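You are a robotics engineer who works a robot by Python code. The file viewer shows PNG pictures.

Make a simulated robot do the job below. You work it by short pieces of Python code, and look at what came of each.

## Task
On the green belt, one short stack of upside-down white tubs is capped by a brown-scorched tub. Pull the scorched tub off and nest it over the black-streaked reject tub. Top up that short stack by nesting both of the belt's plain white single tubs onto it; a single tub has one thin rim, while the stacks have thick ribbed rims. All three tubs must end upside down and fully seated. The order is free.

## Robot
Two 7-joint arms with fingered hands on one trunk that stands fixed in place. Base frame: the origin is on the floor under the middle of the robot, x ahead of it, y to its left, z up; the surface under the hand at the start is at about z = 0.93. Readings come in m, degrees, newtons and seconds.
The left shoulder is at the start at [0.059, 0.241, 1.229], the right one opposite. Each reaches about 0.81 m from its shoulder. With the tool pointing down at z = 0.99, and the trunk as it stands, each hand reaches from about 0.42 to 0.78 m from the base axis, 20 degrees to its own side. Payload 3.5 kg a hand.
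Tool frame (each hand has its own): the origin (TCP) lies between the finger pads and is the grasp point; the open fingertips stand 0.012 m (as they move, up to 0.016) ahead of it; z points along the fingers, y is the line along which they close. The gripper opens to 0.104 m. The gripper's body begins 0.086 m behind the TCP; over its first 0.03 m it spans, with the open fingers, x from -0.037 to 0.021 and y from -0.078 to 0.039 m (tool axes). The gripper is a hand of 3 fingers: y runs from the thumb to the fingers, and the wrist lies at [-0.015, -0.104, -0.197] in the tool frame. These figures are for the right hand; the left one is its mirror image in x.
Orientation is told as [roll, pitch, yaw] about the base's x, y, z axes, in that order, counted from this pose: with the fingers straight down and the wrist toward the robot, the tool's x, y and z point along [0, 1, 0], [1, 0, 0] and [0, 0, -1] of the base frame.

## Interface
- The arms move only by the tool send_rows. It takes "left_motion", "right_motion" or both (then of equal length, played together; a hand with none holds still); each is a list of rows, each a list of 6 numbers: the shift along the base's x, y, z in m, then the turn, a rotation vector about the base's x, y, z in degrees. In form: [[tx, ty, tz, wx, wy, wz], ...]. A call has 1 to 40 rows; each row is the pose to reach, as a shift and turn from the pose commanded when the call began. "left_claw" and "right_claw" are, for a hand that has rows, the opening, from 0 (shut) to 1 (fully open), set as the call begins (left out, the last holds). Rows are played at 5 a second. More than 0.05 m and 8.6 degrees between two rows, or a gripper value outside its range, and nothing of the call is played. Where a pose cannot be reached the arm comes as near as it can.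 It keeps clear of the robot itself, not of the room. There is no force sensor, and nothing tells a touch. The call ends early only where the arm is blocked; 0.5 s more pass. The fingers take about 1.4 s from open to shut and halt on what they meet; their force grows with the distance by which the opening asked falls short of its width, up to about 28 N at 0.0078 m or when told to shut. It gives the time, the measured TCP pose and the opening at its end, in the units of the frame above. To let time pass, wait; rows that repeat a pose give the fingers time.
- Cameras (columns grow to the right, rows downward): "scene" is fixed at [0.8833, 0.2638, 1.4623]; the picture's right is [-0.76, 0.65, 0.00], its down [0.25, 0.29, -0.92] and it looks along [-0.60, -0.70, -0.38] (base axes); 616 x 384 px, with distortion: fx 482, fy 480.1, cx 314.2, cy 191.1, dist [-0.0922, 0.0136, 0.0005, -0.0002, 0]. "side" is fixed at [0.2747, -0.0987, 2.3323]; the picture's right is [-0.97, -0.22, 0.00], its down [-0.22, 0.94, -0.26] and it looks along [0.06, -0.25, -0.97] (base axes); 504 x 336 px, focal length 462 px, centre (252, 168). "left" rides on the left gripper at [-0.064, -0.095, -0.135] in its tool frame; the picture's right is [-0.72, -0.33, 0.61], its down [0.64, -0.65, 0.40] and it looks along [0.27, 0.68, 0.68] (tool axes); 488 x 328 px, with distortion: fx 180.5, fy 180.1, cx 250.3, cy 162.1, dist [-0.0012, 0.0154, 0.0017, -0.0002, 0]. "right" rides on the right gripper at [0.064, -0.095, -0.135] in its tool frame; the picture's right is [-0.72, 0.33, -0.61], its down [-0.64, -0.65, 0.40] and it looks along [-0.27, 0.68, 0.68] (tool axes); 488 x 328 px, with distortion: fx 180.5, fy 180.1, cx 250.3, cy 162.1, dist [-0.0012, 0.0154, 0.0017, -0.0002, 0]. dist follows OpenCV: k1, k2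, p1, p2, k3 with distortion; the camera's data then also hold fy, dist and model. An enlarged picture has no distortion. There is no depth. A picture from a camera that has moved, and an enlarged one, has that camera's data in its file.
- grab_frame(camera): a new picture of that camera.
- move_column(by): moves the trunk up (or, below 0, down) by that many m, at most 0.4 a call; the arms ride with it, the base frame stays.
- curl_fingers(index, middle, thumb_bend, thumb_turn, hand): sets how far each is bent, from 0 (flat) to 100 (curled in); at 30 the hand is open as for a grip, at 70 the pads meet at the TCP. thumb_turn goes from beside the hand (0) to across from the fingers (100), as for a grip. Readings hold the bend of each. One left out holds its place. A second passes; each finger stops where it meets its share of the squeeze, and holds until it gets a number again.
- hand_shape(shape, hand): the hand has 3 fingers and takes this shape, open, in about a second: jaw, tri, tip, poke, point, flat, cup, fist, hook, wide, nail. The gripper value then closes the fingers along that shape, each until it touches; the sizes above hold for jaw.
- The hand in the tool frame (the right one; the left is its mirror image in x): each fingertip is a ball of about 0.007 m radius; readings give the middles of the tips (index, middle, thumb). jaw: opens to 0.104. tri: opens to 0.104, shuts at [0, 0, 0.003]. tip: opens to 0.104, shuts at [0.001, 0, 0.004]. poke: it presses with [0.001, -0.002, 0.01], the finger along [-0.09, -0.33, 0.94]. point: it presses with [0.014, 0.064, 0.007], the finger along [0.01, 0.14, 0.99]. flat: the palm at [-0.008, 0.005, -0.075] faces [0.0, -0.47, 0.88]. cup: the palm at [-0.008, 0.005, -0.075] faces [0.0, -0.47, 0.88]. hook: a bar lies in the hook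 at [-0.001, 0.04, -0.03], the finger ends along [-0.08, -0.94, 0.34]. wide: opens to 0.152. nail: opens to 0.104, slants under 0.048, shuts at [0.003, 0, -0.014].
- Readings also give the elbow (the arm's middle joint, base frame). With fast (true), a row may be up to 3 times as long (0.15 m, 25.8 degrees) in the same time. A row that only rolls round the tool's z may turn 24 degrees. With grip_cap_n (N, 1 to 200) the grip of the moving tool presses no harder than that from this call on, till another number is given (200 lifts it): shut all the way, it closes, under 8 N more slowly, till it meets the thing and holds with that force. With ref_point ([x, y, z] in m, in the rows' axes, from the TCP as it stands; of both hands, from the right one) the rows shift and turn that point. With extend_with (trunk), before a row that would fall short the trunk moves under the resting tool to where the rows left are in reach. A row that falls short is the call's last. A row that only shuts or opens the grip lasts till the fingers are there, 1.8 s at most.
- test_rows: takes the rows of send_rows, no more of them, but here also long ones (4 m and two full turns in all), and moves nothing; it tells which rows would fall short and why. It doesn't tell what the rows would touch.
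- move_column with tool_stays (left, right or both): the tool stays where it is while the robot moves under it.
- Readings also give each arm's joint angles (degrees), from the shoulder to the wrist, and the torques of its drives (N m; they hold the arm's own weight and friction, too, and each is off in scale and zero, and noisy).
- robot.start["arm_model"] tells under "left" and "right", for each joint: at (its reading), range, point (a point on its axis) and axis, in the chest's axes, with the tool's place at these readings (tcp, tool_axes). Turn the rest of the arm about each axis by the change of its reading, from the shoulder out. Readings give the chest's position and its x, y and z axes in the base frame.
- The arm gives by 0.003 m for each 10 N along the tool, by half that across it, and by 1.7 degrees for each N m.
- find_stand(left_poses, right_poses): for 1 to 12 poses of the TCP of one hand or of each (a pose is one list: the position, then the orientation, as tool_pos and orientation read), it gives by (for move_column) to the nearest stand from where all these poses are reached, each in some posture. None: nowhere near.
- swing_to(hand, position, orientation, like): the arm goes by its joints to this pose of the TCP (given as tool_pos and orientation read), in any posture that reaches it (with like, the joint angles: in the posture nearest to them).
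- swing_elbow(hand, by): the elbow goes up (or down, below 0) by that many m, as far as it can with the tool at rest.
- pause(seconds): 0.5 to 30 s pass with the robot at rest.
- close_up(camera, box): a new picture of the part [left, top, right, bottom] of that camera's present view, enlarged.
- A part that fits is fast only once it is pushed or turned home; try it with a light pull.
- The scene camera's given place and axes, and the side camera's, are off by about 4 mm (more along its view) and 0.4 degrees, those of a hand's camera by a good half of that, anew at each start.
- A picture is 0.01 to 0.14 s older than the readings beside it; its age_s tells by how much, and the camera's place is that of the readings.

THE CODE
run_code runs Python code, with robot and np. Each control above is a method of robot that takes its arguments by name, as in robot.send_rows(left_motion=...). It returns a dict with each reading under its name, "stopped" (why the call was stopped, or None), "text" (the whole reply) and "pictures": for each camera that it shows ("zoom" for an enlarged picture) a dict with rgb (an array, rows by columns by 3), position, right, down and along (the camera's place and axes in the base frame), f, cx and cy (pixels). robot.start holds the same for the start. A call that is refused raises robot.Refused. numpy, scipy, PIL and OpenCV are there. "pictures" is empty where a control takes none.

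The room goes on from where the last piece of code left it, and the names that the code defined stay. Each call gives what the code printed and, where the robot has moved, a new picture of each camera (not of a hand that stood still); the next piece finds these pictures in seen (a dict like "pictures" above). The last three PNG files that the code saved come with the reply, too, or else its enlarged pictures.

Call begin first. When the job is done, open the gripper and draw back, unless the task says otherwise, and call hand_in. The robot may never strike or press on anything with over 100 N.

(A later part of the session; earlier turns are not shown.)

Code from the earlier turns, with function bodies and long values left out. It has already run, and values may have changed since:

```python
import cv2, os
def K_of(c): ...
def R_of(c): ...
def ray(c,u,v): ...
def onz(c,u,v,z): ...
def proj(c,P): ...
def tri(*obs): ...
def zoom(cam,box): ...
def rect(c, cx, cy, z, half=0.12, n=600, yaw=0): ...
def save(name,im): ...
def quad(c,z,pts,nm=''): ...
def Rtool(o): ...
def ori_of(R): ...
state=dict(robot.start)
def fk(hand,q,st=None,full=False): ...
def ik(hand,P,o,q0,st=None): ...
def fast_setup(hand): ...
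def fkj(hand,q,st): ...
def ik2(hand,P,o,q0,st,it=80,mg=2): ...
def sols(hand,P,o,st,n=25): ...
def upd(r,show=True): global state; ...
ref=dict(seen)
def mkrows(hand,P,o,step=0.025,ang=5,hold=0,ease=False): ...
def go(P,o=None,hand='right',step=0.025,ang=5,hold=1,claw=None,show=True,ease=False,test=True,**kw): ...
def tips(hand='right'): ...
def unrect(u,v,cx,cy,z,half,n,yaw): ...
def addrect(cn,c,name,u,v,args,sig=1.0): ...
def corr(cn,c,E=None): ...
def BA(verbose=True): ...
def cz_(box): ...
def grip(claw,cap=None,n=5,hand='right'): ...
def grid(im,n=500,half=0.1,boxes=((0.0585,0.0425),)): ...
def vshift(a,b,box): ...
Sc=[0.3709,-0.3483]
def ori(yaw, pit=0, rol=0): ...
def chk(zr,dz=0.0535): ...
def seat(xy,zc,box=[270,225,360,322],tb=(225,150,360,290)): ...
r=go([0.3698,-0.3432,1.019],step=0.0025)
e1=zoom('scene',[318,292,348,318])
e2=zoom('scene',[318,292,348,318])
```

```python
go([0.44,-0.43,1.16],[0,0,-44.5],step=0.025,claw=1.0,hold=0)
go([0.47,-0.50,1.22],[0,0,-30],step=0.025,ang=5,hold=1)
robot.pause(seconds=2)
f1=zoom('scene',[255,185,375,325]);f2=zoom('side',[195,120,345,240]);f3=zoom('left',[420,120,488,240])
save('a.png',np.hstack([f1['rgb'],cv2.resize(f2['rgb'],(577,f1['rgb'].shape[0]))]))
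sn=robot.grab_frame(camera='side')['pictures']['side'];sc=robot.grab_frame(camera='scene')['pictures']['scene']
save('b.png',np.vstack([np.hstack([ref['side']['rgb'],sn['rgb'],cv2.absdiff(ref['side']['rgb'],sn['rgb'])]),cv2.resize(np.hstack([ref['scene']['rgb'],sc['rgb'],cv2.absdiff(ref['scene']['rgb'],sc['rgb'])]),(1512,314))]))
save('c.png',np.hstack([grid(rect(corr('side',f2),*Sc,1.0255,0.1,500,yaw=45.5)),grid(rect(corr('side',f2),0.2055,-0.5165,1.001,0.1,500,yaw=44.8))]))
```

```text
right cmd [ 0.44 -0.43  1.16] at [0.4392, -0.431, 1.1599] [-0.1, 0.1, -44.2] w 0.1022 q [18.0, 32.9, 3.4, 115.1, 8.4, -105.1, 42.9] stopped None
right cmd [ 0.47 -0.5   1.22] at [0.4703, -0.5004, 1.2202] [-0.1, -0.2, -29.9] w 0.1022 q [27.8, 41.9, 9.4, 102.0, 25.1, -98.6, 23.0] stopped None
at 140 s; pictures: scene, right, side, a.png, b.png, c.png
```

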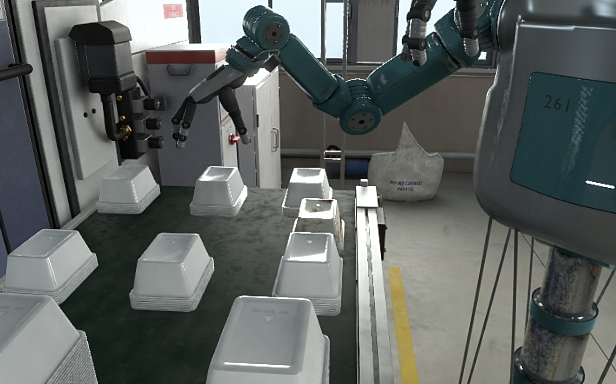

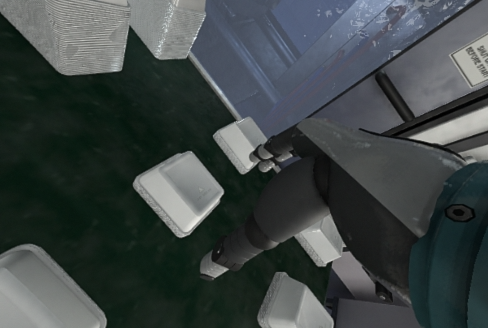

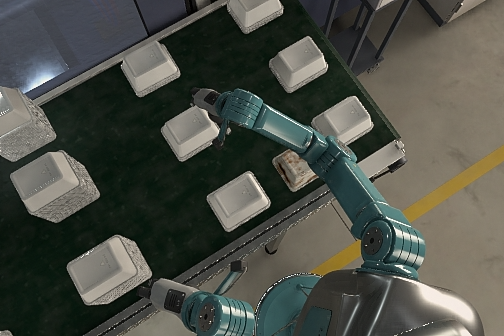

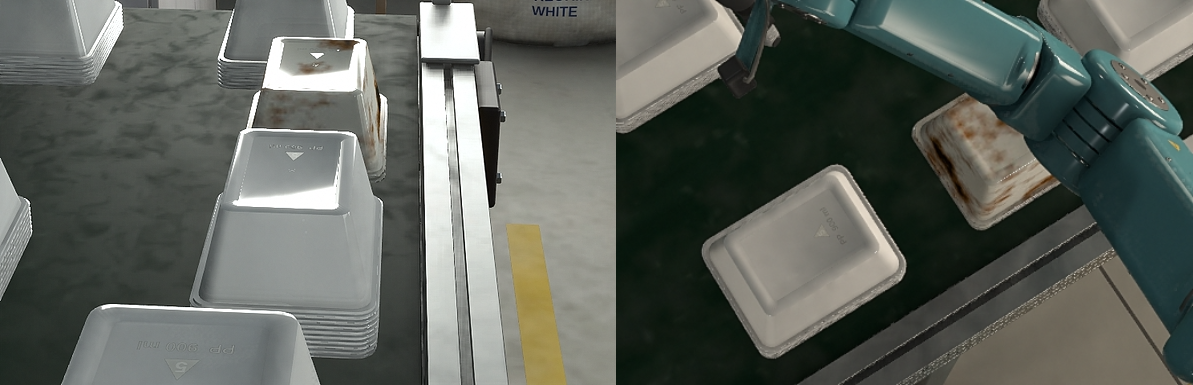

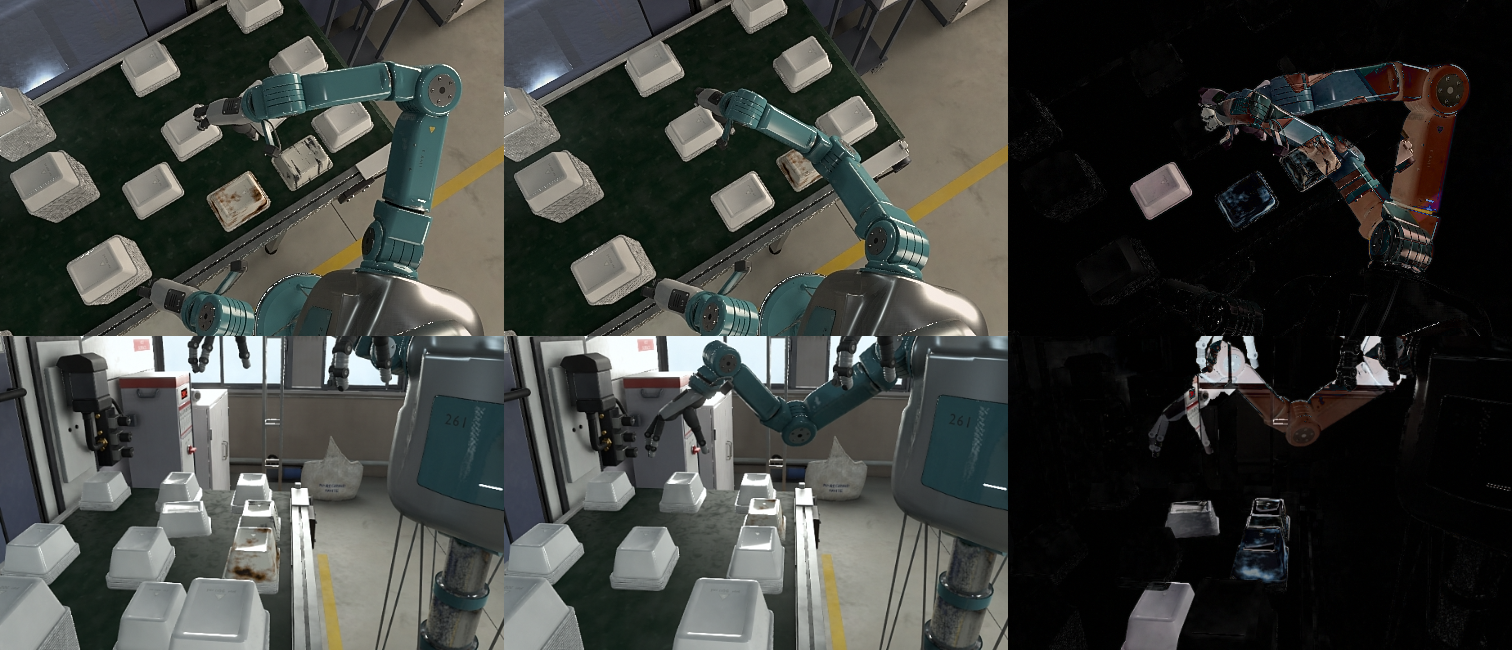

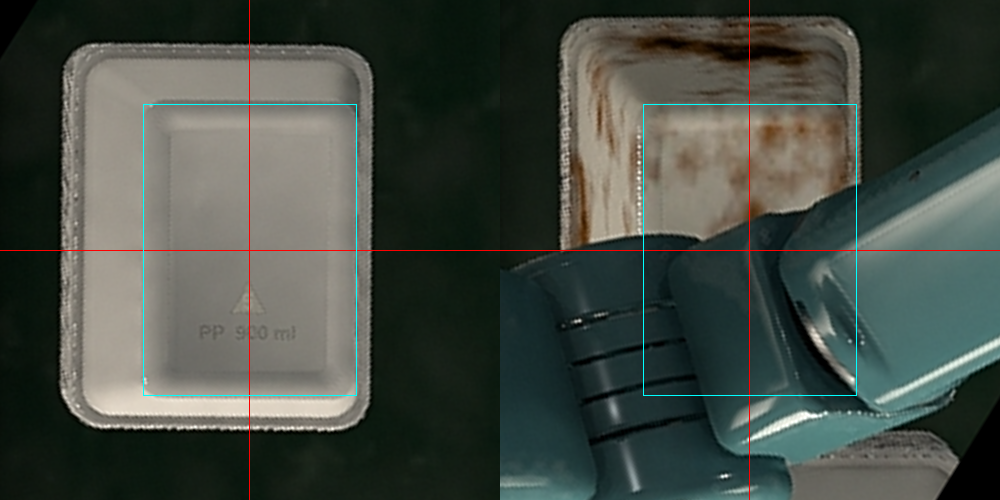

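Request:
hand_in()

```text
Handed in.
```

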